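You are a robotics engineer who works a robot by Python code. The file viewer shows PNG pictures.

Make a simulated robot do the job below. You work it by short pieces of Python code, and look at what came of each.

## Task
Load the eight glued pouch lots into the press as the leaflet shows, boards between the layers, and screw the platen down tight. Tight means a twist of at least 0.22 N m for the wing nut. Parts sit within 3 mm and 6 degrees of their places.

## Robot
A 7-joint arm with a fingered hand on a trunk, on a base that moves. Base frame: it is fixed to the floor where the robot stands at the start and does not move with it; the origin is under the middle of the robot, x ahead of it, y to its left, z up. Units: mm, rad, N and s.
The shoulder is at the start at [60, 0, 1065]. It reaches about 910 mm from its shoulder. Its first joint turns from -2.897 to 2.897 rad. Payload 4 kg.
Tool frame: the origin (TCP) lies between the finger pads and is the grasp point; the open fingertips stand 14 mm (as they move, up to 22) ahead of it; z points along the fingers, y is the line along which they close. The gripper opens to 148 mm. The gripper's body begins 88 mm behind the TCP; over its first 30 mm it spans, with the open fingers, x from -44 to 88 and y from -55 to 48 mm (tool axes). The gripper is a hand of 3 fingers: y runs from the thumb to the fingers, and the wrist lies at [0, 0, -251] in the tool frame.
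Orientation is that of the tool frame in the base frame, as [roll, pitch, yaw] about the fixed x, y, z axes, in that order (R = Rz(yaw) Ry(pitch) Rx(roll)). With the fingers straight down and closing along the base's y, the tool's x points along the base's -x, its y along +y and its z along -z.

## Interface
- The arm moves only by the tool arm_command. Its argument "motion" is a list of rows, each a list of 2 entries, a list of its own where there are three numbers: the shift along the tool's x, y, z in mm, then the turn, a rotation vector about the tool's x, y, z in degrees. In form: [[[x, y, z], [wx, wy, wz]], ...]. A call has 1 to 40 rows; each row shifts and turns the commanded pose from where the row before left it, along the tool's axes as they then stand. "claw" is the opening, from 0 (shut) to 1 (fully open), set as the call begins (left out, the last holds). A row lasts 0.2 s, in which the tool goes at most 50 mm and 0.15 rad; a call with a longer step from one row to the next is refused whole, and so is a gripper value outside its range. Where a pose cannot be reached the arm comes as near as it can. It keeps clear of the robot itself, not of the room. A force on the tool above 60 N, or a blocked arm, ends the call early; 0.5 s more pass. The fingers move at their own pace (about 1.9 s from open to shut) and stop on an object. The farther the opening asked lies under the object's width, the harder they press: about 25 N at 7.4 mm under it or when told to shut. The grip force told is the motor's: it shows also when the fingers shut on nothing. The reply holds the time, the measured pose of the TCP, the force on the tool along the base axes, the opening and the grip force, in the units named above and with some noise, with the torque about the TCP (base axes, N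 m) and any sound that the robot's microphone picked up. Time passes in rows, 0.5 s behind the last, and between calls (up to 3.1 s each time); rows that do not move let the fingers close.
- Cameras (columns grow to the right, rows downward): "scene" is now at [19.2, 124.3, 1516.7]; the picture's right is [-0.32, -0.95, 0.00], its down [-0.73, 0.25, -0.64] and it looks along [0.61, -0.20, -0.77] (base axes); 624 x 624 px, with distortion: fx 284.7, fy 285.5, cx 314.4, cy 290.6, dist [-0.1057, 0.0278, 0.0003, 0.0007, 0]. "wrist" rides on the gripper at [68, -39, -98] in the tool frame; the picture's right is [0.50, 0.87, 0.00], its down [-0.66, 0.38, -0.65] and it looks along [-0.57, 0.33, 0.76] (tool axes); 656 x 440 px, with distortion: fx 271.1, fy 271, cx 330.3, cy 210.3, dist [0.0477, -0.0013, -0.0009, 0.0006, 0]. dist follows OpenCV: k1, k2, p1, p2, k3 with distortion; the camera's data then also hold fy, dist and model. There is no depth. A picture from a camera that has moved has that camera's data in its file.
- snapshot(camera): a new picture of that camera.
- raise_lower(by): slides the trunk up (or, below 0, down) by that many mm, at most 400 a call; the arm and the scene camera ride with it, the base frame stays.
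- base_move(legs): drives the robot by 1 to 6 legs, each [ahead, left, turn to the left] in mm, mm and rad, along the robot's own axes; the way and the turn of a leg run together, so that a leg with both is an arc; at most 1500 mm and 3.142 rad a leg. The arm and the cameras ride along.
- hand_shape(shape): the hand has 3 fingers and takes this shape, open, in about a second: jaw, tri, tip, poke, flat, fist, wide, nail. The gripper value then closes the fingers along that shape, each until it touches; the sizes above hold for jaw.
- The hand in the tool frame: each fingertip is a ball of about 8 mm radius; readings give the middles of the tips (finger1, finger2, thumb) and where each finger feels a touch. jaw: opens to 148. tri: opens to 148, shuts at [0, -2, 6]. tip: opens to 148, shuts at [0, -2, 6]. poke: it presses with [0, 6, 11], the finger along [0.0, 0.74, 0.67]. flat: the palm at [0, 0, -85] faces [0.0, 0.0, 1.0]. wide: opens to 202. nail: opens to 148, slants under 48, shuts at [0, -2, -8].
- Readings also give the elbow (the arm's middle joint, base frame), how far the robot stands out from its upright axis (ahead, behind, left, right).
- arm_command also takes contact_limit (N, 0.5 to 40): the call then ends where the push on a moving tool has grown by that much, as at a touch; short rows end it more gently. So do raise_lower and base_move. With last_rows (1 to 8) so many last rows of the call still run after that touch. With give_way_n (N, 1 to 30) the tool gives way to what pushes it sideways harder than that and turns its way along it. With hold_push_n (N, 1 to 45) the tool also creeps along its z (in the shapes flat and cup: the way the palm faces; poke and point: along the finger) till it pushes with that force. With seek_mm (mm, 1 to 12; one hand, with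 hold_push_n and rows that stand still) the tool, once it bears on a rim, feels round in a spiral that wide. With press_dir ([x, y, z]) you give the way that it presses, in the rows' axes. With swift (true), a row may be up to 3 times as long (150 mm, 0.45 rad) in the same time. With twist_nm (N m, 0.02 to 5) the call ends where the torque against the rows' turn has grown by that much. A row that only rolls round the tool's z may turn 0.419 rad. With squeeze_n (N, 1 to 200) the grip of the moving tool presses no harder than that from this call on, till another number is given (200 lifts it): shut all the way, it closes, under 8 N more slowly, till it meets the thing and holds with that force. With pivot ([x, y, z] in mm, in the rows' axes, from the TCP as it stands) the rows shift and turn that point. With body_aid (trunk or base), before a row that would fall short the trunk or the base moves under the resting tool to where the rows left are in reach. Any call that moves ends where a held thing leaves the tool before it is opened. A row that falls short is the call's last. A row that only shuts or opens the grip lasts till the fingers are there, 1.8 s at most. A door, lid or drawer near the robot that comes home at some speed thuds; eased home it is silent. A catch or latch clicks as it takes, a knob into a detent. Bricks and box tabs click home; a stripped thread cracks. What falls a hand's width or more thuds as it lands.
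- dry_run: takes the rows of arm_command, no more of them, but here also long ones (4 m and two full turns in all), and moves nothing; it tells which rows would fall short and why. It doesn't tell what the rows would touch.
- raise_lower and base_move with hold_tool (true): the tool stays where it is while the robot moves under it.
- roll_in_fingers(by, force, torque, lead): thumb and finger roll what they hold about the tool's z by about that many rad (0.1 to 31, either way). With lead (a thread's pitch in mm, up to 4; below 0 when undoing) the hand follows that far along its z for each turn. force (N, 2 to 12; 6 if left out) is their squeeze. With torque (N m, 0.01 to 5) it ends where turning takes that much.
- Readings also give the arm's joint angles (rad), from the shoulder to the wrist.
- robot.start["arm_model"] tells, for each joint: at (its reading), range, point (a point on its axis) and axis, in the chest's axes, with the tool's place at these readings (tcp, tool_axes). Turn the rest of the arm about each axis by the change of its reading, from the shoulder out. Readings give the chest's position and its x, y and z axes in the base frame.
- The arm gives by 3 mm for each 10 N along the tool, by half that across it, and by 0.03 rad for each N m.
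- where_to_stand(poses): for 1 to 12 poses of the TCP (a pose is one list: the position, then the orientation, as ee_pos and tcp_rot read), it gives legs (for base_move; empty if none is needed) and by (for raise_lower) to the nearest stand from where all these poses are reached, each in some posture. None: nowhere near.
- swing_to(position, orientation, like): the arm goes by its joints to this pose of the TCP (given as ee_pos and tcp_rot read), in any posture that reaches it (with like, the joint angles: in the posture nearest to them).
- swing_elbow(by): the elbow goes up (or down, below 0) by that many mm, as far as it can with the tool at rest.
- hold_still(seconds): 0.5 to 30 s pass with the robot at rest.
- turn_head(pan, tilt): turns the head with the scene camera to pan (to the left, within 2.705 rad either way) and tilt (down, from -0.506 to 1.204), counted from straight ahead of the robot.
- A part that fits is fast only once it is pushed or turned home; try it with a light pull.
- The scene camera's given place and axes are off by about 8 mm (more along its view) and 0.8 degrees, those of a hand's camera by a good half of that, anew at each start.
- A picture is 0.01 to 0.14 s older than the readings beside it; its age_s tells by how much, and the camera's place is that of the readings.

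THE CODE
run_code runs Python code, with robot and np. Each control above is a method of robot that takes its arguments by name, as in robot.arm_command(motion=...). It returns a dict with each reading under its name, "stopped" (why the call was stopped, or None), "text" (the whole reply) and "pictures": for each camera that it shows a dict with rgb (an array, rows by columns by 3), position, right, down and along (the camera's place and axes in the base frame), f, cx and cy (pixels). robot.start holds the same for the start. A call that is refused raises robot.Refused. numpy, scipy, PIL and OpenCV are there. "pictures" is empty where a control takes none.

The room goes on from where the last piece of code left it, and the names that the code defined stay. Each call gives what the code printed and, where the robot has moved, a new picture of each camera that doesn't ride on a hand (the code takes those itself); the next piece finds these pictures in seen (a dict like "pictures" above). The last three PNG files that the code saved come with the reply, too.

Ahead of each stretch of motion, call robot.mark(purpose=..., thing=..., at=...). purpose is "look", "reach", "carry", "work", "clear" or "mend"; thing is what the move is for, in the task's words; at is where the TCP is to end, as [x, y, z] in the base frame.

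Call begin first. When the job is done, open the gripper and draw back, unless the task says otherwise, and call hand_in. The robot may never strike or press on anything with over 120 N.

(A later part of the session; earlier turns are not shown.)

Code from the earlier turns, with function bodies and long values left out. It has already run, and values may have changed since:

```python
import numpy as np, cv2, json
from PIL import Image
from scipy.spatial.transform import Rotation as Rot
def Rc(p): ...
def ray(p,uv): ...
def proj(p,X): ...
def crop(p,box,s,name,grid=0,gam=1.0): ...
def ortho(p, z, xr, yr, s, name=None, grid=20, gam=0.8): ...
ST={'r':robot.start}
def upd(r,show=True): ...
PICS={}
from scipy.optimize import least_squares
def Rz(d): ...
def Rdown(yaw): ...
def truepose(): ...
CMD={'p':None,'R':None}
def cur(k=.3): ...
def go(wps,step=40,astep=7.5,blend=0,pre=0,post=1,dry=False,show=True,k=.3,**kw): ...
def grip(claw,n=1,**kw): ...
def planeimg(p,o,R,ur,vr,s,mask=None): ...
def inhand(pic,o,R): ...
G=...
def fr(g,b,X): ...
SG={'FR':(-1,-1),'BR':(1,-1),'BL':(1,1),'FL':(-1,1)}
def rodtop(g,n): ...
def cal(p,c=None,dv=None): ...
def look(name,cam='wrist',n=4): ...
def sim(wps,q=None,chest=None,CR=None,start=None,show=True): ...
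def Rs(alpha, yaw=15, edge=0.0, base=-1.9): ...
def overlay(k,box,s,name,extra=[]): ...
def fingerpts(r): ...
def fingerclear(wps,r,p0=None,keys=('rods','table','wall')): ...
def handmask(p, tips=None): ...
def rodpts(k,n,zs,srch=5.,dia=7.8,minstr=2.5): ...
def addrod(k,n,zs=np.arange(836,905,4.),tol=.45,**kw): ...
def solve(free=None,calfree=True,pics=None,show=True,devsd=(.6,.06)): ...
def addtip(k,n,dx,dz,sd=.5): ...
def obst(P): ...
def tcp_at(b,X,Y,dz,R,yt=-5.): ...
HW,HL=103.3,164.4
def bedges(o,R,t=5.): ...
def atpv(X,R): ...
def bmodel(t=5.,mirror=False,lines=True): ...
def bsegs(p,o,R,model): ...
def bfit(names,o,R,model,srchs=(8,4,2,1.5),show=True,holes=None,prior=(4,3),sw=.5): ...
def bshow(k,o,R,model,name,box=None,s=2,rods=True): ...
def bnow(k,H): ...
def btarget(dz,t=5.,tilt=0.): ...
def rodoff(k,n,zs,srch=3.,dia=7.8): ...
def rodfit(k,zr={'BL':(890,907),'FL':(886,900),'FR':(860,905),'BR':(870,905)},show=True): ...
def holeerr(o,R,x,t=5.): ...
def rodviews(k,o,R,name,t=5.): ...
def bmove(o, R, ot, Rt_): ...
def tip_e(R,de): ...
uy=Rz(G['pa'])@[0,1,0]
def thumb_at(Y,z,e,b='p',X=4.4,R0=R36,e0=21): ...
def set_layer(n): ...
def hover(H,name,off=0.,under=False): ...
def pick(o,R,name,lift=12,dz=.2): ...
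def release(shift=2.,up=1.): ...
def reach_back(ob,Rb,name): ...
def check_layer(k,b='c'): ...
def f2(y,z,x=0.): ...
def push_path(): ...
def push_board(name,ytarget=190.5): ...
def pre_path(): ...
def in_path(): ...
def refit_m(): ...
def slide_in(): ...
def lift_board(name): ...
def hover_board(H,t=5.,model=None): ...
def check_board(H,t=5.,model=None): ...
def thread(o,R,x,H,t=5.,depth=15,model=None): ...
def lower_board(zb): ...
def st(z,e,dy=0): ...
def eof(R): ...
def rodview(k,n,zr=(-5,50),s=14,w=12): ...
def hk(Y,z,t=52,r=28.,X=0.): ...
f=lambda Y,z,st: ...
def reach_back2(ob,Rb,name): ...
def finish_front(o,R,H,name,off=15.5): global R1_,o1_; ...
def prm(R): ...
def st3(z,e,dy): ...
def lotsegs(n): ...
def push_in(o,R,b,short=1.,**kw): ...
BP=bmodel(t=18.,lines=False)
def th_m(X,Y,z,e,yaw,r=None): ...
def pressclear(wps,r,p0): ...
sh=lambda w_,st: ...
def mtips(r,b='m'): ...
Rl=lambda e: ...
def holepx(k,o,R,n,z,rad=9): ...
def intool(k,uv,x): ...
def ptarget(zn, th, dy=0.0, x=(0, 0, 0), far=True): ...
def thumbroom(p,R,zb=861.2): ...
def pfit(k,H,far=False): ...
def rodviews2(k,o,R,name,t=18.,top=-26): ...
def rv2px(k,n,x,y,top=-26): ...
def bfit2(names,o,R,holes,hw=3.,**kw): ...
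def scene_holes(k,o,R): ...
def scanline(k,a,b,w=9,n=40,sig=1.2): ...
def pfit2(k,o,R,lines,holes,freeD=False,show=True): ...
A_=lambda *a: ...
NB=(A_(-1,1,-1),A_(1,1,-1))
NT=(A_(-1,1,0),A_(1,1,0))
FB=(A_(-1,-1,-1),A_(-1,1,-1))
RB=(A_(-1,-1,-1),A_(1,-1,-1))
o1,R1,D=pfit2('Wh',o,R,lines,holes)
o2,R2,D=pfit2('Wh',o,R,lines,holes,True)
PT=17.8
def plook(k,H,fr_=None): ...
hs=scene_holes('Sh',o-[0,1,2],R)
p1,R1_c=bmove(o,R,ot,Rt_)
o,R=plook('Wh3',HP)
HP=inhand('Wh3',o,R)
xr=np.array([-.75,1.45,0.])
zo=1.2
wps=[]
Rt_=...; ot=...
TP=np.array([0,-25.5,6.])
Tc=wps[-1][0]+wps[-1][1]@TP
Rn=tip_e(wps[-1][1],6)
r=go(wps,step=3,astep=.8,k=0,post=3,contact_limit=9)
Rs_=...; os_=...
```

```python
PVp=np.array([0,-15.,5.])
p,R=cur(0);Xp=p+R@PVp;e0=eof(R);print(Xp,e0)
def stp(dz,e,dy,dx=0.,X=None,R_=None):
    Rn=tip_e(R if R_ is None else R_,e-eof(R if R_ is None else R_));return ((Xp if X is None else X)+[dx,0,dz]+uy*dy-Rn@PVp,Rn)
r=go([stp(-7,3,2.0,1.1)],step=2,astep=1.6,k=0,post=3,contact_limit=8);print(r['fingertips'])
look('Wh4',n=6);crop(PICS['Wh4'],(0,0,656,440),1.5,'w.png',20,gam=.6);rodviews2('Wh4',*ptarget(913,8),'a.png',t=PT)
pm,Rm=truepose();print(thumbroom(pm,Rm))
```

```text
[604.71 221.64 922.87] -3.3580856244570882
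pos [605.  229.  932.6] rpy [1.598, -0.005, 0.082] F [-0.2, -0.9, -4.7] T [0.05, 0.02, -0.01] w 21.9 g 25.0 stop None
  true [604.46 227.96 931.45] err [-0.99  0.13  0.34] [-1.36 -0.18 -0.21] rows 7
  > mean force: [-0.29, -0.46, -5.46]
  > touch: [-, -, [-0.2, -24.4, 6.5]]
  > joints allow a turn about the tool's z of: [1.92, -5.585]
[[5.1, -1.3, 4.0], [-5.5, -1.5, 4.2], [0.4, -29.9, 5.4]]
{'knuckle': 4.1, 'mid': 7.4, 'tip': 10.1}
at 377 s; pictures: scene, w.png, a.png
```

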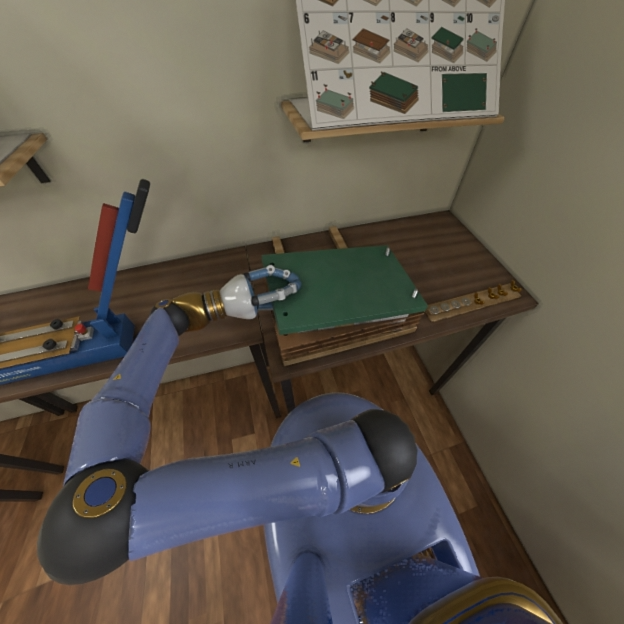

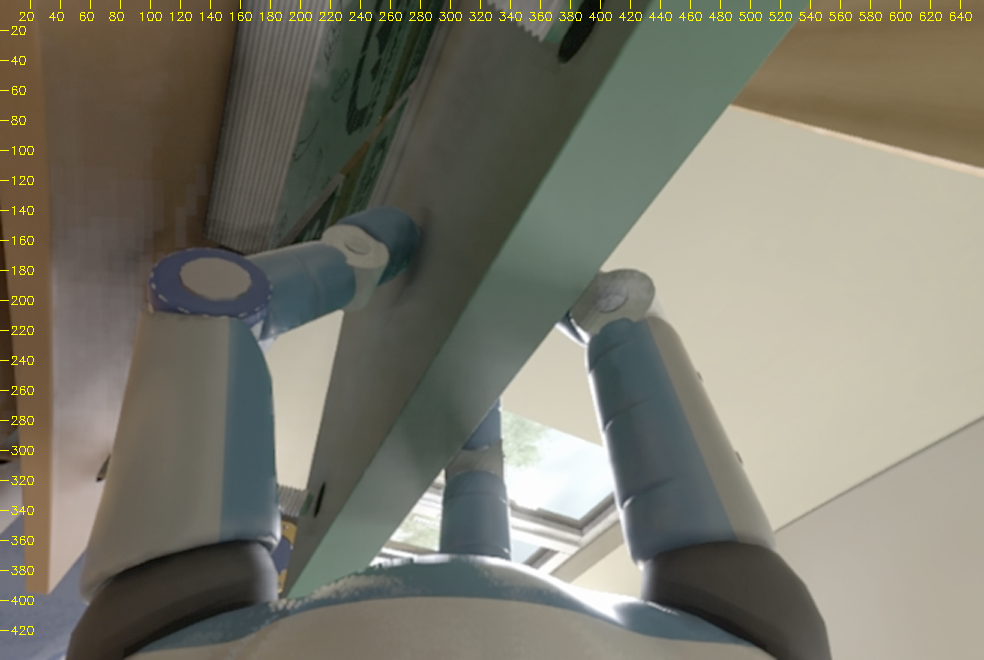

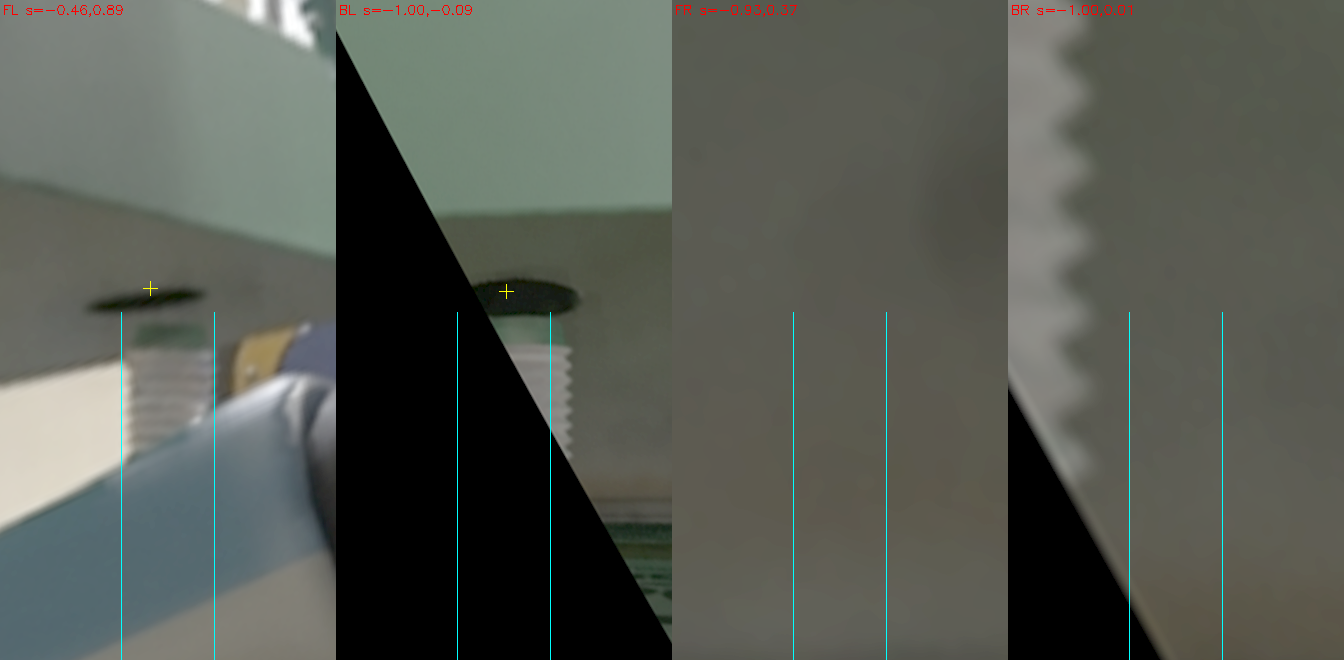

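```python
p,R=cur(0);Xp=p+R@PVp;e0=eof(R)
wps=[stp(-1,4,1.0,-.6),stp(-5,9,1.6,-.7),stp(-10.3,17,2.4,-.7)]
r=go(wps,step=1.6,astep=2.2,k=0,post=3,contact_limit=7);print(r['fingertips'])
look('Wh4',n=6);crop(PICS['Wh4'],(0,0,656,440),1.5,'w.png',20,gam=.6)
pm,Rm=truepose();print(thumbroom(pm,Rm),eof(Rm))
T=Rz(-G['pa'])@(pm+Rm@np.array(r['fingertips'][2])-fr(G,'p',[0,0,0]))+[0,0,G['pz']];print('thumb',T)
look('Sh','scene',6);crop(PICS['Sh'],(230,210,450,360),5,'b.png',gam=.7)
```

```text
pos [605.  228.1 924.4] rpy [1.827, -0.026, 0.077] F [-0.2, -1.8, -2.9] T [-0.33, -0.01, -0.01] w 20.8 g 24.4 stop None
  true [605.57 228.32 923.03] err [0.87 1.9  1.66] [-2.22  0.13 -0.23] rows 11
  > mean force: [-0.5, -0.88, -2.96]
  > touch: [-, -, [0.6, -25.1, 6.2]]
  > joints allow a turn about the tool's z of: [2.094, -5.585]
[[5.1, -1.3, 4.0], [-3.9, -1.3, 2.5], [0.4, -29.9, 5.4]]
{'knuckle': 7.3, 'mid': 8.6, 'tip': 8.2} 14.778300580649878
thumb [  4.27 112.42 892.76]
at 379 s; pictures: scene, w.png, b.png
```

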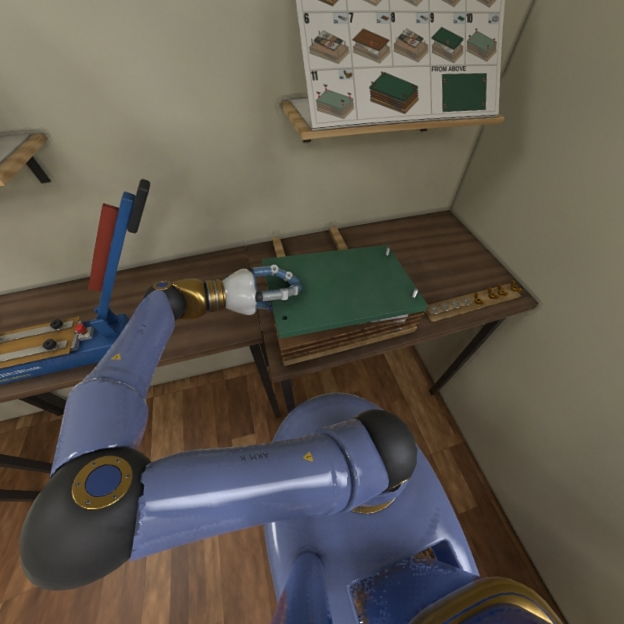

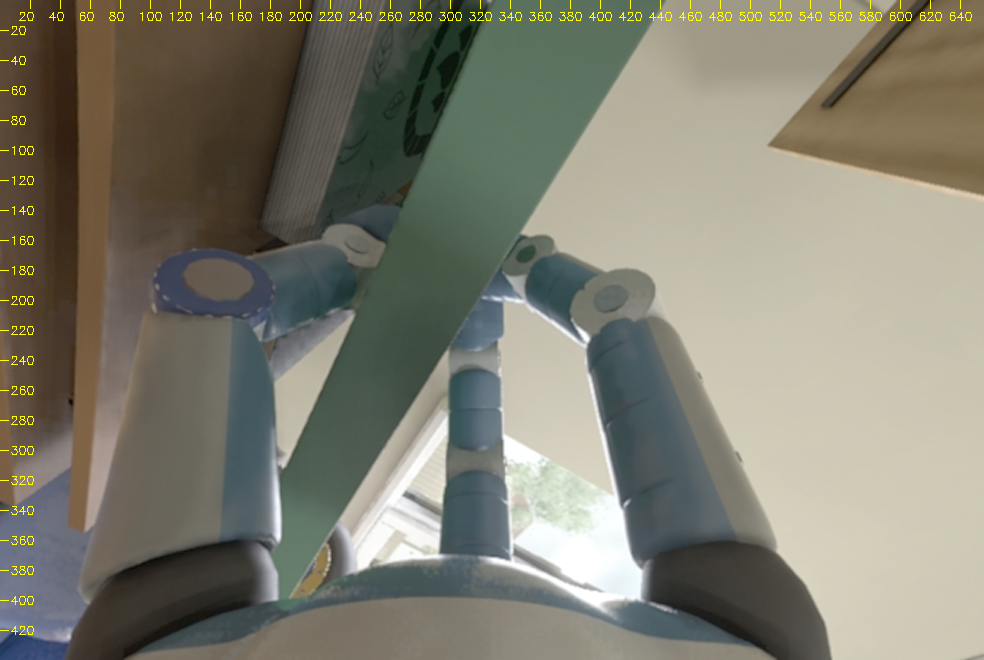

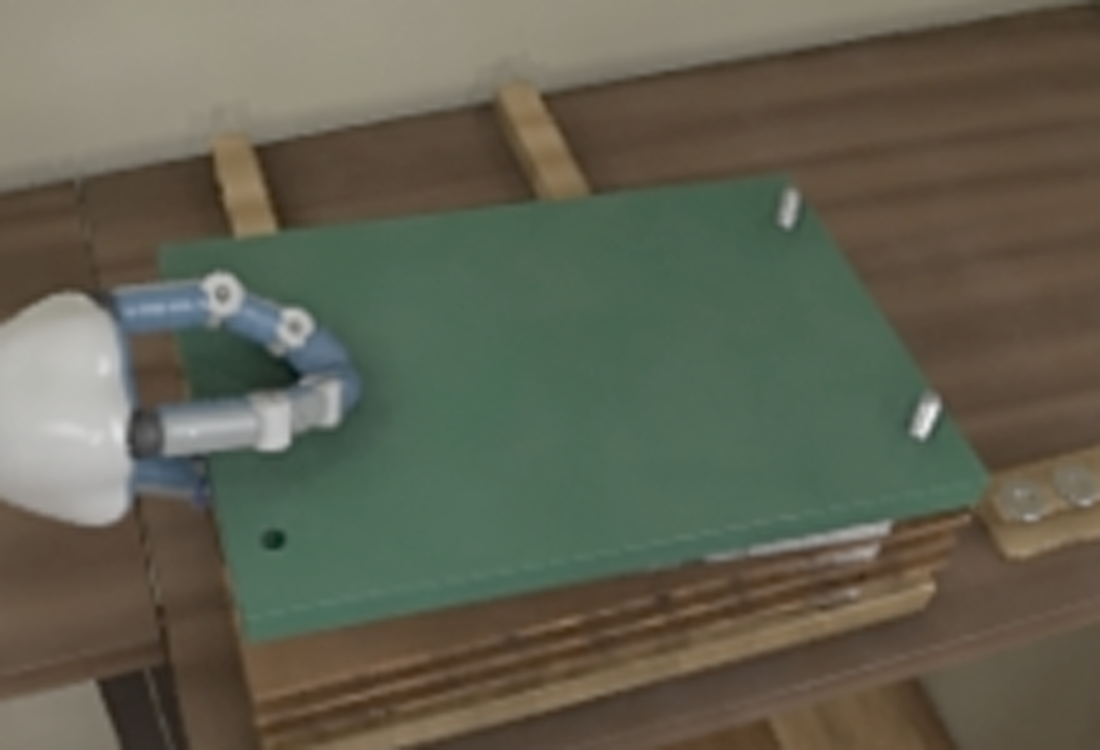

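```python
robot.mark(purpose='work',thing='platen: let its near end down on the thumb',at=[606,300,895])
p,R=cur(0);e0=eof(R)
r=go([(p+[0,0,1.5],None)],k=0,post=3,claw=.25);print(r['fingertips'])
pm,Rm=truepose();T=Rz(-G['pa'])@(pm+Rm@np.array(r['fingertips'][2])-fr(G,'p',[0,0,0]))+[0,0,G['pz']];print('thumb',T,eof(Rm))
```

```text
pos [605.3 227.7 924.1] rpy [1.86, -0.033, 0.079] F [-0.3, -1.9, -3.3] T [-0.05, 0.01, -0.03] w 49.2 g 0.2 stop None
  true [603.58 229.19 923.6 ] err [-1.12  2.77  0.73] [-0.35 -0.01 -0.21] rows 4
  > mean force: [-0.52, -1.26, -3.85]
  > touch: [-, -, [0.0, -35.4, 5.1]]
  > joints allow a turn about the tool's z of: [2.094, -5.585]
[[22.1, 12.6, 5.6], [-22.1, 11.7, 6.3], [0.7, -41.3, 5.9]]
thumb [  2.55 117.45 882.37] 16.695699330502595
at 381 s; pictures: scene
```

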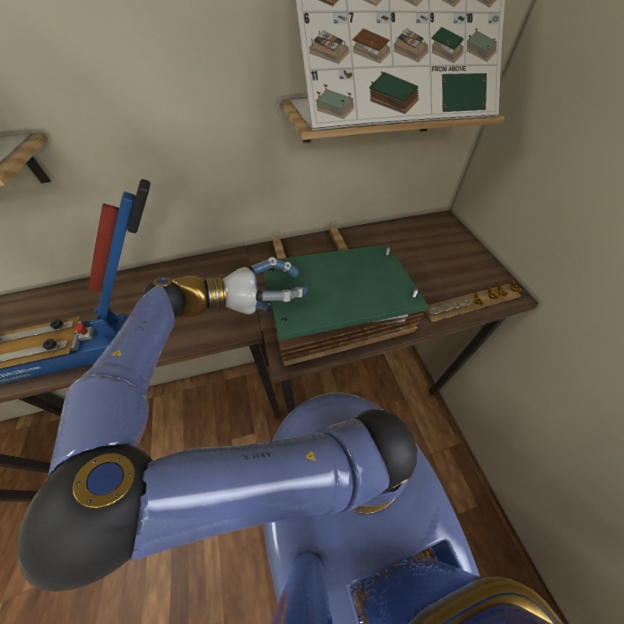

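```python
TT=np.array([0.5,-41.3,5.9]);p,R=cur(0);e0=eof(R);off=np.array([0,-1.0,-.3])
ta=lambda Y,z,e,st:(thumb_at(Y,z-G['pz'],e,X=3.2,R0=R,e0=e0)[0]+off,thumb_at(Y,z-G['pz'],e,X=3.2,R0=R,e0=e0)[1],st)
wps=[ta(119,886,17,3),ta(136,885.5,21,6),ta(150,877.5,28,4.5),ta(159,873,32,4)]
print(fingerclear(wps,26,keys=('rods',)))
r=go(wps,astep=3,k=0,post=2);print(r['fingertips'])
pm,Rm=truepose();T=Rz(-G['pa'])@(pm+Rm@np.array(r['fingertips'][2])-fr(G,'p',[0,0,0]))+[0,0,G['pz']];print('thumb',T,eof(Rm))
look('Wh4',n=6);crop(PICS['Wh4'],(0,0,656,440),1.5,'w.png',20,gam=.6)
```

```text
[(38, 'rods'), (40, 'rods'), (32, 'rods'), (28, 'rods')]
pos [606.1 260.6 912.4] rpy [2.124, -0.061, 0.071] F [0.9, -0.8, -2.8] T [-0.08, 0.01, -0.02] w 46.6 g 0.2 stop None
  true [606.03 261.51 912.49] err [0.59 2.07 1.69] [-0.15 -0.08 -0.08] rows 13
  > mean force: [-0.17, -0.48, -3.3]
  > touch: [-, -, [0.1, -36.0, -7.2]]
  > joints allow a turn about the tool's z of: [2.269, -5.411]
[[23.3, 13.2, 5.7], [-23.2, 13.2, 5.5], [0.4, -37.1, 6.8]]
thumb [  3.84 157.   877.44] 31.838499856525612
at 392 s; pictures: scene, w.png
```

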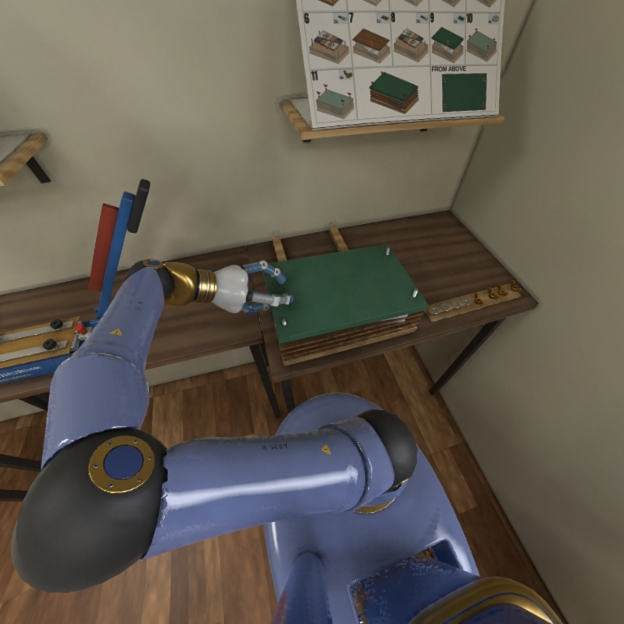

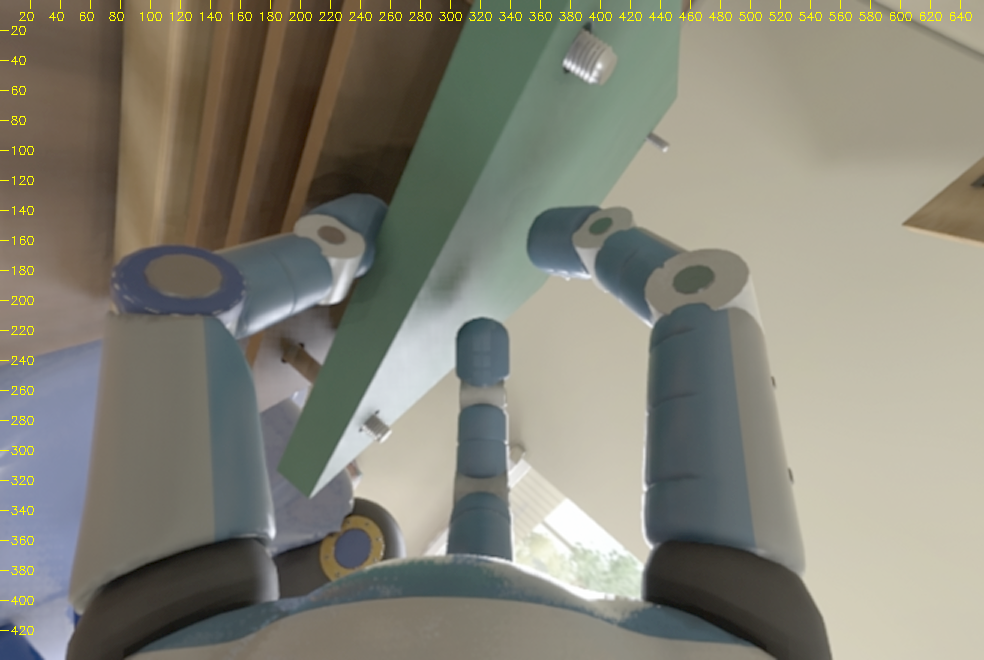

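```python
TT=np.array([0.4,-36.3,6.6]);p,R=cur(0);e0=eof(R);off=np.array([0,-1.3,-1.2])
wps=[ta(161,872.3,33,2.6),ta(168,871.3,34,2.6),ta(177,870,34,3.2),ta(200,874,38,10)]
r=go(wps,astep=3,k=0,post=2);print(r['fingertips'])
look('Wh4',n=8);look('Sh','scene',8)
o_,R_=np.array([598.5,118.6,892.8]),Rz(-1.95)
o,R=bfit(['Wh4'],o_,R_,BP,srchs=(8,4,2));os_,Rs_=bfit(['Sh'],o_-[0,0,1.5],R_,BP,srchs=(4,3,2))
bshow('Wh4',o,R,BP,'w.png',s=1.5)
Image.fromarray(np.hstack([rodview('Wh4',n,zr=(-6,55),s=11) for n in('FL','BL','FR','BR')])).save('a.png')
```

```text
pos [607.9 301.5 905.4] rpy [2.227, -0.072, 0.063] F [-1.0, -0.2, 1.0] T [-0.01, 0.01, 0.04] w 36.5 g 0.1 stop None
  true [606.83 300.65 905.62] err [-0.01  0.79  0.21] [-0.24 -0.01  0.03] rows 14
  > mean force: [-0.08, -0.01, 0.12]
  > joints allow a turn about the tool's z of: [2.269, -5.411]
[[23.3, 13.2, 5.7], [-23.2, 13.2, 5.5], [-1.2, -27.0, 5.7]]
['Wh4'] board [598.48 119.88 891.87] yaw,roll(y),tilt(x) [-1.86 -0.02 -0.05] segs 5 inl 0.99 sd [0.18 0.38 0.11 0.04 0.06 0.09]
['Sh'] board [597.24 120.41 893.  ] yaw,roll(y),tilt(x) [-1.74 -0.04  0.31] segs 4 inl 0.98 sd [1.16 0.58 1.57 0.53 0.38 0.35]
Wh4 FL cam rel [134.9 139.8  34.1]
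Wh4 BL cam rel [ -4.7 144.6  34.1]
Wh4 FR cam rel [144.9 433.6  34.1]
Wh4 BR cam rel [  5.4 438.4  34.1]
at 399 s; pictures: scene, w.png, a.png
```

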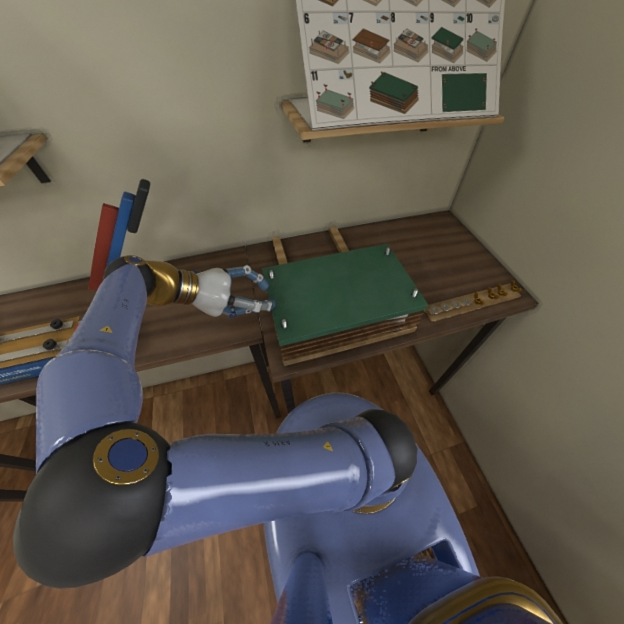

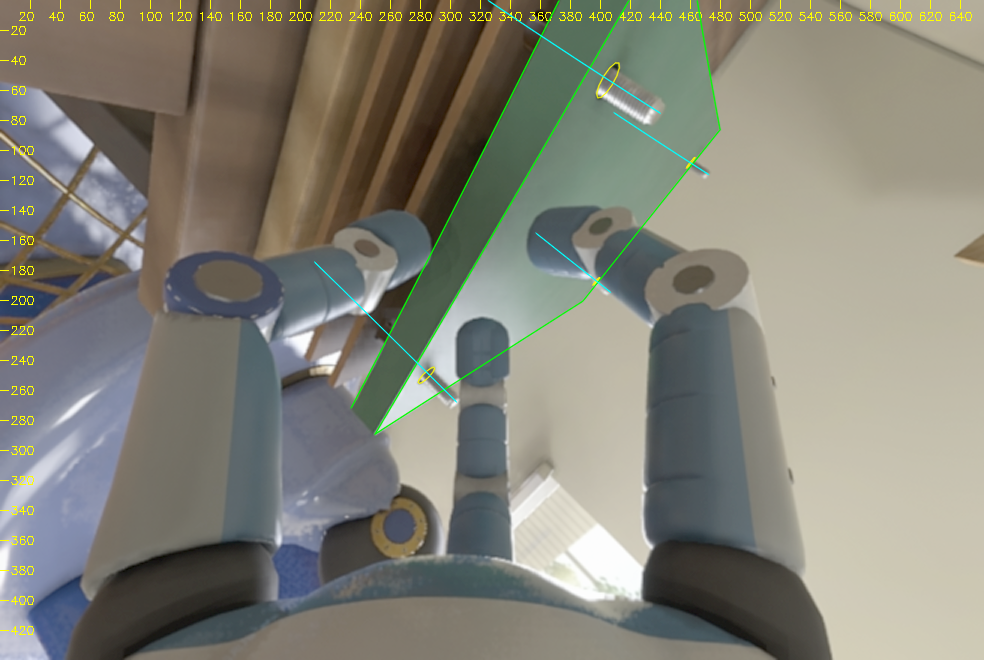

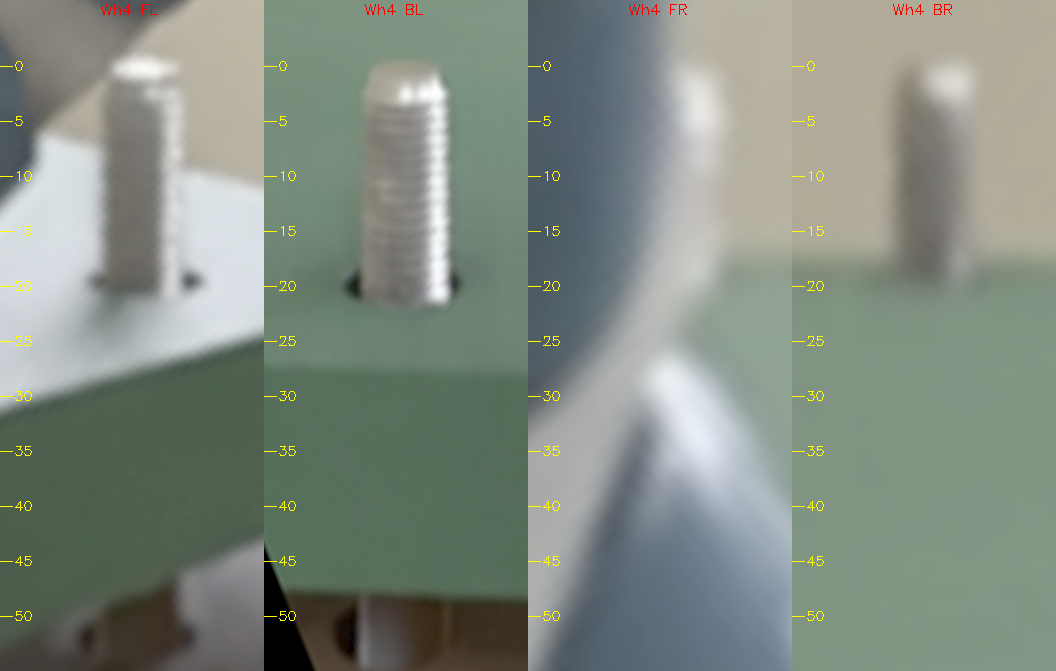

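```python
G['cz']=891.8
cand=[]
for k,p in PICS.items():
    if p.get('cam')!='wrist' and 'tcp' in p and p.get('cam')=='scene': continue
    if 'tcp' not in p: continue
    q=cal(p)
    for nm,X in(('washer',[523,-130,793]),('nut',[517,-270,795])):
        c=(np.array(X)-q['position'])@Rc(q)
        if c[2]>0:
            uv=proj(q,np.array(X,float))[0]
            if 10<uv[0]<646 and 10<uv[1]<380 and np.linalg.norm(c)<330: cand.append((nm,k,int(np.linalg.norm(c)),uv.round(0).tolist(),q['position'].round(0).tolist()))
for c in sorted(cand): print(c)
```

```text
('nut', 'W40', 254, [126.0, 148.0], [607.0, -117.0, 978.0])
('nut', 'W41', 247, [143.0, 155.0], [598.0, -120.0, 974.0])
('nut', 'W5', 237, [116.0, 153.0], [617.0, -133.0, 961.0])
('nut', 'Wb', 290, [209.0, 125.0], [772.0, -205.0, 919.0])
('washer', 'W4', 201, [389.0, 334.0], [661.0, -124.0, 940.0])
at 399 s; pictures: none, as the robot has not moved
```

```python
a=crop(PICS['W4'],(340,255,470,400),4.5,None,20,gam=.8)
b=crop(PICS['W5'],(20,0,200,230),2.85,None,20,gam=.7);c=crop(PICS['Wb'],(130,0,260,200),3.27,None,20,gam=.7)
h=min(len(a),len(b),len(c));Image.fromarray(np.hstack([a[:h],b[:h],c[:h]])).save('a.png')
a=ortho(cal(PICS['W4']),793,(485,565),(-190,-80),6);b=ortho(cal(PICS['W5']),793,(485,565),(-420,-150),4.5)
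Image.fromarray(a).save('b.png');Image.fromarray(b).save('c.png')
```

```text
at 399 s; pictures: a.png, b.png, c.png
```

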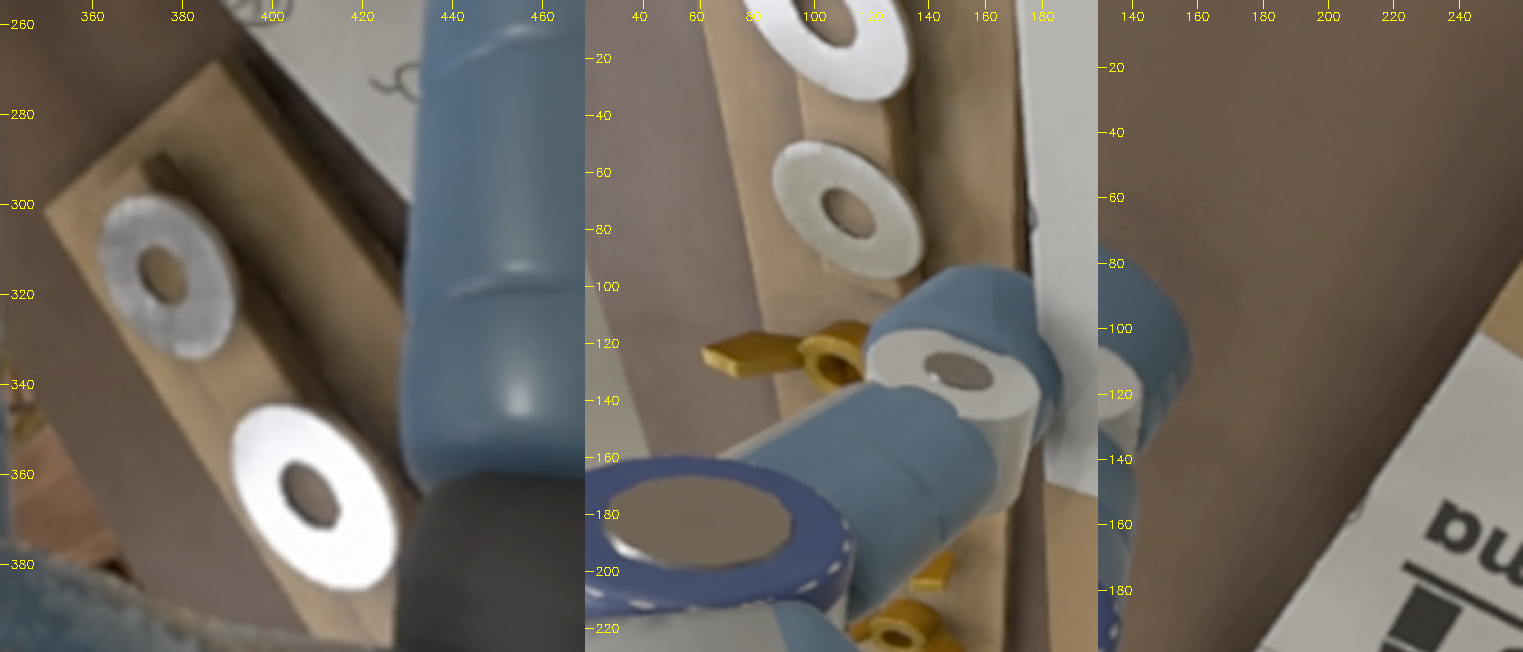

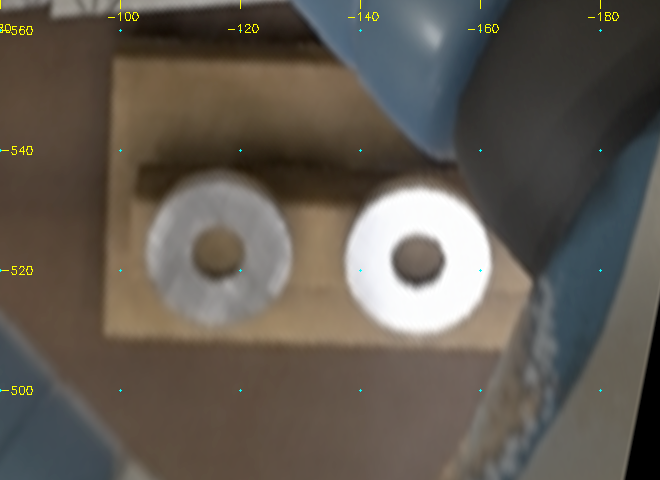

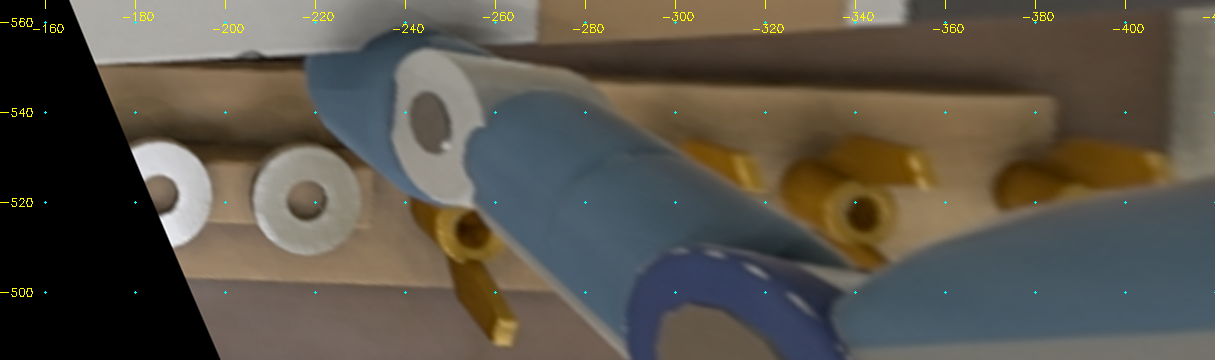

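```python
RW=Rdown(-120)
wA=[([603,322,935],Rs(60,5)),([590,310,965],Rdown(-100))]
q=sim(wA);print(fingerclear(wA,27,keys=('rods',)))
ch=np.array(ST['r']['chest position'])+[0,-190,0]
wB=[([545,-95,950],RW),([529,-114,880],None),([528,-113,815],None),([528,-113,800],None),([528,-116,940],None),([673,263,940],None),([673,263,906],None),([528,-146,940],None),([528,-146,800],None),([528,-146,940],None),([663,-31,940],None),([663,-31,906],None),([522,-380,900],None),([522,-380,800],None)]
sim(wB,q=q,chest=ch)
```

```text
[603. 322. 935.] clear 22 lever err 0.2 q [-1.66  0.56 -1.4   1.75  0.04  1.41  1.78] elbow [ 282.  378. 1199.]
[590. 310. 965.] clear 22 lever err 0.3 q [-1.99  0.23 -1.84  1.84  0.22  1.36  1.85] elbow [ 269.  267. 1247.]
[(34, 'rods'), (50, 'rods')]
[545. -95. 950.] clear 93 ledge err 0.0 q [-1.91  0.26 -2.4   2.03  0.18  1.31  1.55] elbow [ 267.   67. 1249.]
[ 529. -114.  880.] clear 73 rods err 0.0 q [-1.89  0.2  -2.4   2.22  0.15  1.08  1.51] elbow [ 274.   49. 1252.]
[ 528. -113.  815.] clear 41 rods err 0.0 q [-1.89  0.06 -2.33  2.34  0.06  0.84  1.62] elbow [ 291.    6. 1254.]
[ 528. -113.  800.] clear 39 rods err 0.3 q [-1.89  0.02 -2.31  2.37  0.02  0.78  1.67] elbow [ 296.   -8. 1254.]
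[ 528. -116.  940.] clear 41 rods err 0.0 q [-1.88  0.27 -2.45  2.08  0.18  1.28  1.46] elbow [ 267.   69. 1248.]
[673. 263. 940.] clear 48 ledge err 0.1 q [-1.26  0.61 -1.13  1.37  0.54  1.49  2.27] elbow [ 357.  187. 1185.]
[673. 263. 906.] clear 61 rods err 0.2 q [-1.27  0.63 -1.11  1.46  0.56  1.4   2.25] elbow [ 356.  194. 1180.]
[ 528. -146.  940.] clear 48 ledge err 0.2 q [-1.85  0.21 -2.47  2.04  0.14  1.27  1.42] elbow [ 274.   49. 1252.]
[ 528. -146.  800.] clear 72 rods err 0.0 q [-1.86 -0.04 -2.37  2.32 -0.04  0.79  1.62] elbow [ 301.  -29. 1252.]
[ 528. -146.  940.] clear 73 rods err 0.0 q [-1.83  0.21 -2.46  2.04  0.14  1.27  1.42] elbow [ 275.   50. 1252.]
[663. -31. 940.] clear 21 ledge err 0.0 q [-2.15 -0.23 -2.09  1.73 -0.2   1.31  2.2 ] elbow [ 342.  -58. 1241.]
[663. -31. 906.] clear 21 ledge err 0.2 q [-2.17 -0.26 -2.11  1.81 -0.24  1.21  2.23] elbow [ 349.  -66. 1237.]
[ 522. -380.  900.] clear 28 ledge err 0.3 q [-1.57 -0.42 -2.36  1.58 -0.3   1.27  1.36] elbow [ 292. -159. 1214.]
[ 522. -380.  800.] clear 31 rwall err 0.0 q [-1.61 -0.53 -2.42  1.75 -0.4   1.01  1.44] elbow [ 298. -191. 1193.]
at 399 s; pictures: none, as the robot has not moved
```

```python
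wA=[([603,302,942],Rs(60,3)),([588,290,968],Rdown(-102))]
sim(wA);print(fingerclear(wA,27,keys=('rods',)))
robot.mark(purpose='clear',thing='platen',at=[588,290,968])
r=go(wA,step=25,blend=1,post=0,claw=.27)
robot.mark(purpose='reach',thing='washer 1',at=[528,-113,800])
r=upd(robot.base_move(legs=[[3,-190,-0.005]]));CMD['p']=None;print(r['robot x, y, heading'],r['elbow'])
wB=[([545,-95,955],RW),([529,-114,880],None),([528,-114,835],None,25)]
sim(wB);print(fingerclear(wB,28,keys=('rods',)))
r=go(wB,blend=1,post=2);print(r['fingertips'])
look('Ww',n=8);look('Sw','scene',6)
crop(PICS['Ww'],(0,0,656,440),1.6,'w.png',20,gam=.9);ortho(cal(PICS['Ww']),793,(485,565),(-270,-90),6,'a.png')
```

```text
[603. 302. 942.] clear 19 lever err 0.2 q [-1.66  0.53 -1.43  1.76  0.02  1.42  1.77] elbow [ 283.  370. 1204.]
[588. 290. 968.] clear 22 lever err 0.3 q [-2.01  0.25 -1.93  1.86  0.24  1.38  1.81] elbow [ 264.  271. 1246.]
[(34, 'rods'), (45, 'rods')]
pos [589.3 290.2 967.6] rpy [3.139, 0.0, -0.209] F [-0.2, -0.9, 0.2] T [0.03, 0.01, -0.02] w 39.6 g 0.2 stop None
  true [587.81 290.05 968.21] err [-0.19  0.05  0.21] [-0.2   0.02  0.01] rows 9
  > joints allow a turn about the tool's z of: [1.92, -4.887]
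pos [594.3  96.  968.2] rpy [3.139, 0.001, -0.219] F [-0.5, -0.8, 0.0] T [-0.01, 0.01, 0.01] w 39.6 g 0.0 stop None
[204.9, 0.9, -0.004] [269.2, 79.1, 1246.5]
[545. -95. 955.] clear 88 ledge err 0.0 q [-1.91  0.29 -2.41  2.03  0.19  1.34  1.53] elbow [ 269.   73. 1246.]
[ 529. -114.  880.] clear 73 rods err 0.3 q [-1.89  0.23 -2.4   2.23  0.17  1.09  1.49] elbow [ 277.   54. 1250.]
[ 528. -114.  835.] clear 48 rods err 0.3 q [-1.88  0.14 -2.35  2.32  0.12  0.92  1.55] elbow [ 287.   28. 1252.]
[(31, 'rods'), (39, 'rods'), (38, 'rods')]
pos [ 526.7 -114.3  834. ] rpy [3.14, -0.001, -0.526] F [0.3, 0.6, -0.1] T [0.0, -0.02, -0.02] w 39.6 g 0.1 stop None
  true [ 527.65 -113.23  834.44] err [-0.35  0.77 -0.56] [-0.16  0.03 -0.07] rows 11
  > mean force: [0.21, -0.25, -0.35]
  > joints allow a turn about the tool's z of: [2.618, -4.538]
[[24.0, 14.3, 6.1], [-24.1, 14.2, 6.5], [0.0, -28.4, 6.9]]
at 406 s; pictures: scene, w.png, a.png
```

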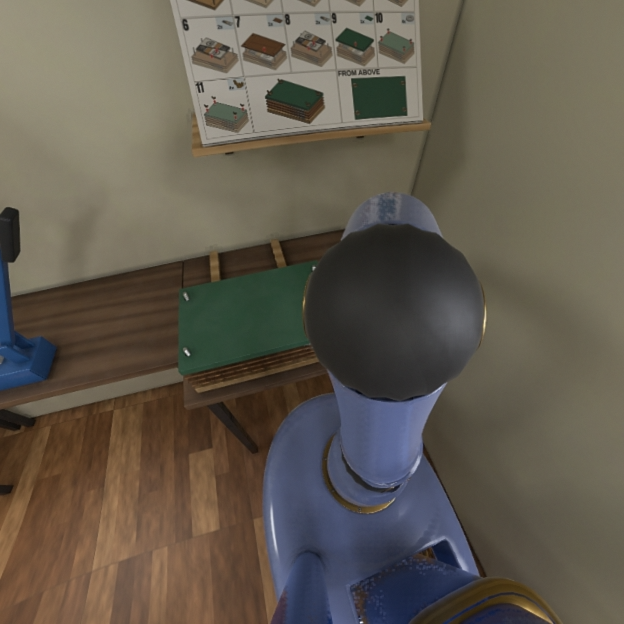

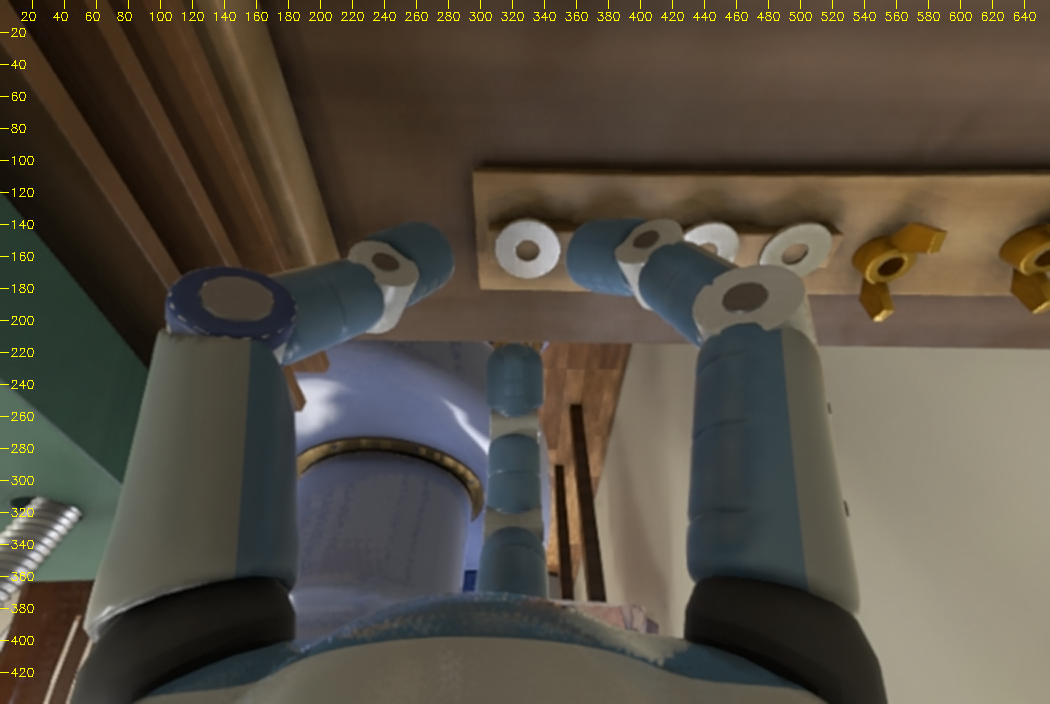

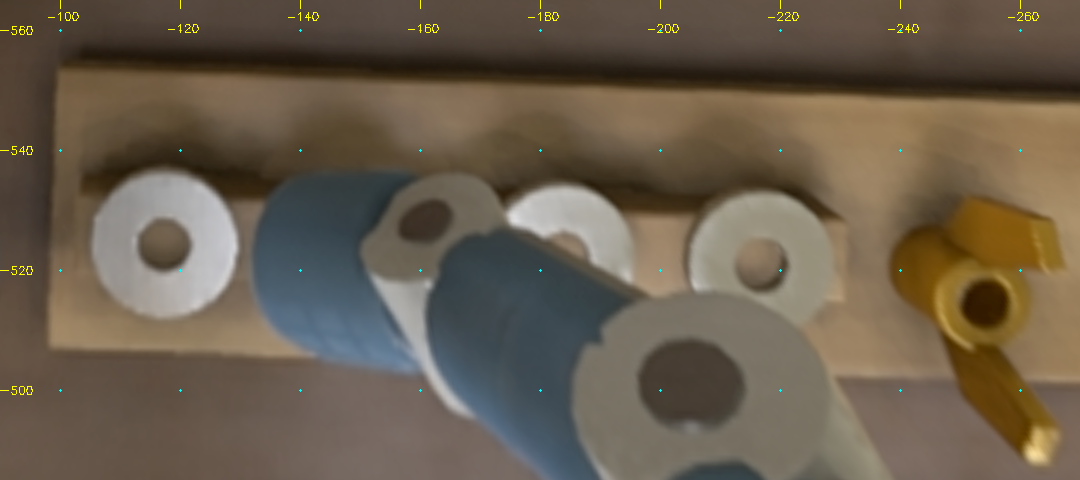

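```python
def ringfit(k,C,radii=(12,4.2),R=None,fixz=False,tilt=False,srchs=(2.5,1.2,.8),show=True,mask=True):
    q=cal(PICS[k]);C=np.array(C,float);R=np.eye(3) if R is None else R;g=cv2.GaussianBlur(q['rgb'].astype(np.float32),(0,0),.6);m=handmask(q) if mask else None
    for sr in srchs:
        pts=[];ts=np.arange(-sr,sr+.01,.05)
        for rr in radii:
            for a in np.linspace(0,6.283,60 if rr>8 else 30,endpoint=False):
                u=R@[np.cos(a),np.sin(a),0];uv=proj(q,C+np.outer(rr+ts,u)).astype(np.float32)
                c=uv[len(ts)//2].astype(int)
                if not(2<c[0]<653 and 2<c[1]<437) or (m is not None and m[c[1],c[0]]): continue
                v=cv2.remap(g,uv[None,:,0],uv[None,:,1],cv2.INTER_CUBIC)[0];gr=np.linalg.norm(v[6:]-v[:-6],axis=1);i=gr.argmax()
                if gr[i]>6 and 0<i<len(gr)-1:
                    w_=np.clip(gr-gr[i]*.6,0,None)*(np.abs(np.arange(len(gr))-i)<12);pts.append((rr,proj(q,C+u*(rr+ts[3:-3]@w_/w_.sum()))[0]))
        rs=np.array([p[0] for p in pts]);D=ray(q,np.array([p[1] for p in pts]))
        def un(x): return C+[x[0],x[1],0 if fixz else x[2]],(Rot.from_rotvec(np.radians([x[3],x[4],0])).as_matrix()@R if tilt else R)
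        def res(x):
            c,RR=un(x);n=RR[:,2];P=q['position']+D*((c-q['position'])@n/(D@n))[:,None];return np.r_[np.linalg.norm(P-c,axis=1)-rs,x[2]*.02,x[3:]*.01]
        s_=least_squares(res,np.zeros(5),loss='cauchy',f_scale=.12);C,R=un(s_.x)
    if show: print(k,'ring',C.round(2),'n',len(pts),'inl %.2f'%np.mean(np.abs(s_.fun)<.15),'normal',R[:,2].round(3))
    return C,R
Cw,_=ringfit('Ww',[524.3,-117.3,793.4],mask=False);Cw,_=ringfit('Ww',[524.3,-117.3,793.4],fixz=True,mask=False)
def wgrip(k,Cw,name,dy=3.):
    off=(CMD['p']-PICS[k]['tcp'])*[1,1,.6]
    P=np.array([Cw[0]+4.5,Cw[1]+dy,800.2])+off
    r=go([(P+[0,0,12],None,14),(P,None,5)],k=0,post=1,contact_limit=4)
    r=grip(0,n=2,squeeze_n=5)
    if r['gripper_force']<3.5: r=grip(0,n=3)
    return r
r=wgrip('Ww',Cw,'washer 1')
look('Wg',n=6);crop(PICS['Wg'],(200,80,460,280),4,'w.png',20,gam=.9)
```

```text
Ww ring [ 525.37 -117.33  794.8 ] n 90 inl 0.67 normal [0. 0. 1.]
Ww ring [ 524.55 -117.3   793.4 ] n 89 inl 0.53 normal [0. 0. 1.]
pos [ 529.7 -115.4  801.8] rpy [3.14, -0.001, -0.526] F [-0.1, -0.4, 0.2] T [0.0, -0.02, 0.0] w 39.6 g 0.1 stop None
  true [ 529.05 -115.55  802.53] err [-0.35 -0.48  2.  ] [-0.   0.1 -0. ] rows 6
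  > joints allow a turn about the tool's z of: [2.618, -4.538]
pos [ 529.9 -115.6  802. ] rpy [3.14, -0.001, -0.526] F [-0.9, 1.2, 0.1] T [-0.01, 0.02, 0.01] w 18.6 g 3.1 stop None
  tips [[16.6, 10.1, 6.2], [-14.7, 7.9, 5.6], [-0.4, -16.9, 5.6]]
  > mean force: [-0.51, 0.26, 0.41]
  > touch: [[10.0, 5.7, 6.3], [-9.1, 5.4, 7.2], [-0.2, -11.7, 6.8]]
  > joints allow a turn about the tool's z of: [2.618, -4.538]
pos [ 529.9 -115.6  802. ] rpy [3.14, -0.001, -0.526] F [-1.7, 0.8, 0.6] T [0.03, 0.01, 0.02] w 18.7 g 3.7 stop None
  tips [[16.6, 10.1, 6.2], [-14.7, 7.9, 5.6], [-0.4, -16.9, 5.6]]
  > mean force: [-0.99, 0.83, 0.15]
  > touch: [[10.0, 5.6, 6.7], [-7.9, 6.6, 7.4], [-0.5, -11.0, 6.7]]
  > joints allow a turn about the tool's z of: [2.618, -4.538]
at 410 s; pictures: scene, w.png
```

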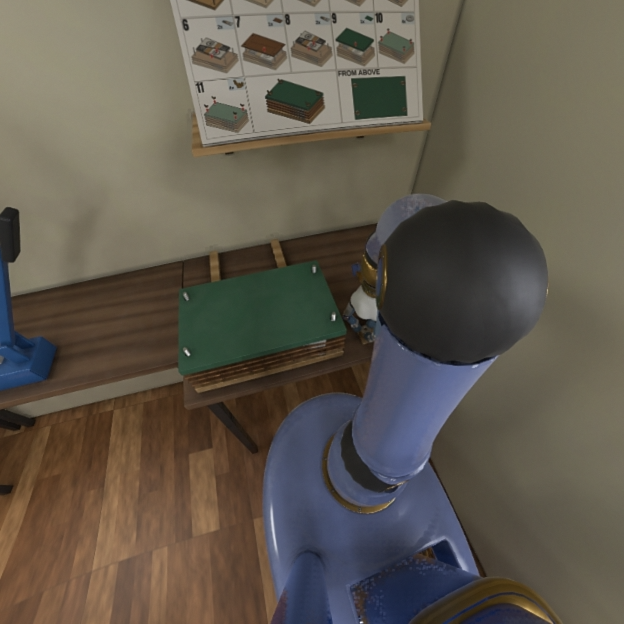

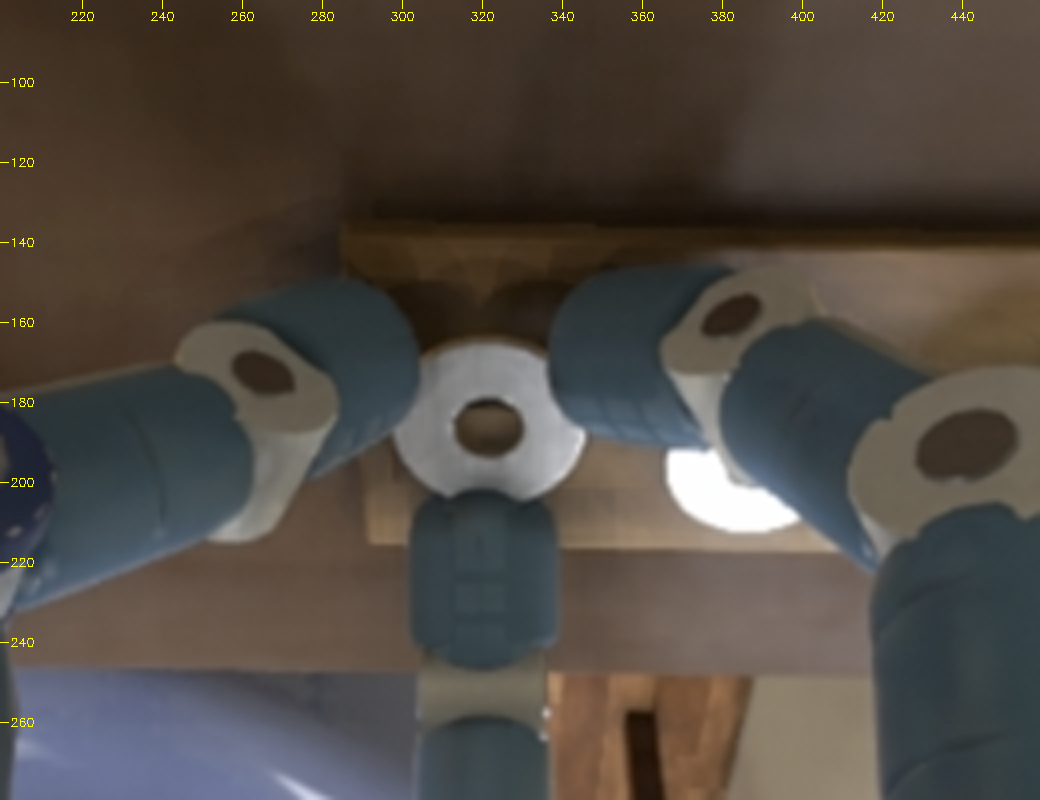

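```python
def wlift(name,n):
    robot.mark(purpose='carry',thing=name,at=(rodtop(G,n)+[0,0,-4]).tolist())
    p,R=cur(0);r=go([(p+[0,0,14],None,7)],k=0,post=1,show=False)
    look('Wg',n=6);p,R=PICS['Wg']['tcp'],PICS['Wg']['R']
    C,Rw=ringfit('Wg',p+R@[0,0,6.3],tilt=True,srchs=(3,1.5,.8),mask=False);h=R.T@(C-p);print('in hand',h,r['fingertips'],r['gripper_force'],r.get('touch'))
    crop(PICS['Wg'],(230,110,420,260),4,'a.png',20,gam=.9);return h
hw_=wlift('washer 1','FR')
```

```text
> touch: [[10.9, 5.8, 6.6], [-9.5, 6.2, 5.7], [0.3, -12.0, 6.6]]
  > joints allow a turn about the tool's z of: [2.618, -4.538]
Wg ring [ 531.37 -116.96  809.61] n 65 inl 0.62 normal [ 0.07 -0.03  1.  ]
in hand [0.73 0.32 5.88] [[16.6, 10.1, 6.2], [-13.9, 8.3, 6.2], [-0.4, -16.9, 5.6]] 3.7 [[10.9, 5.8, 6.6], [-9.5, 6.2, 5.7], [0.3, -12.0, 6.6]]
at 411 s; pictures: scene, a.png
```

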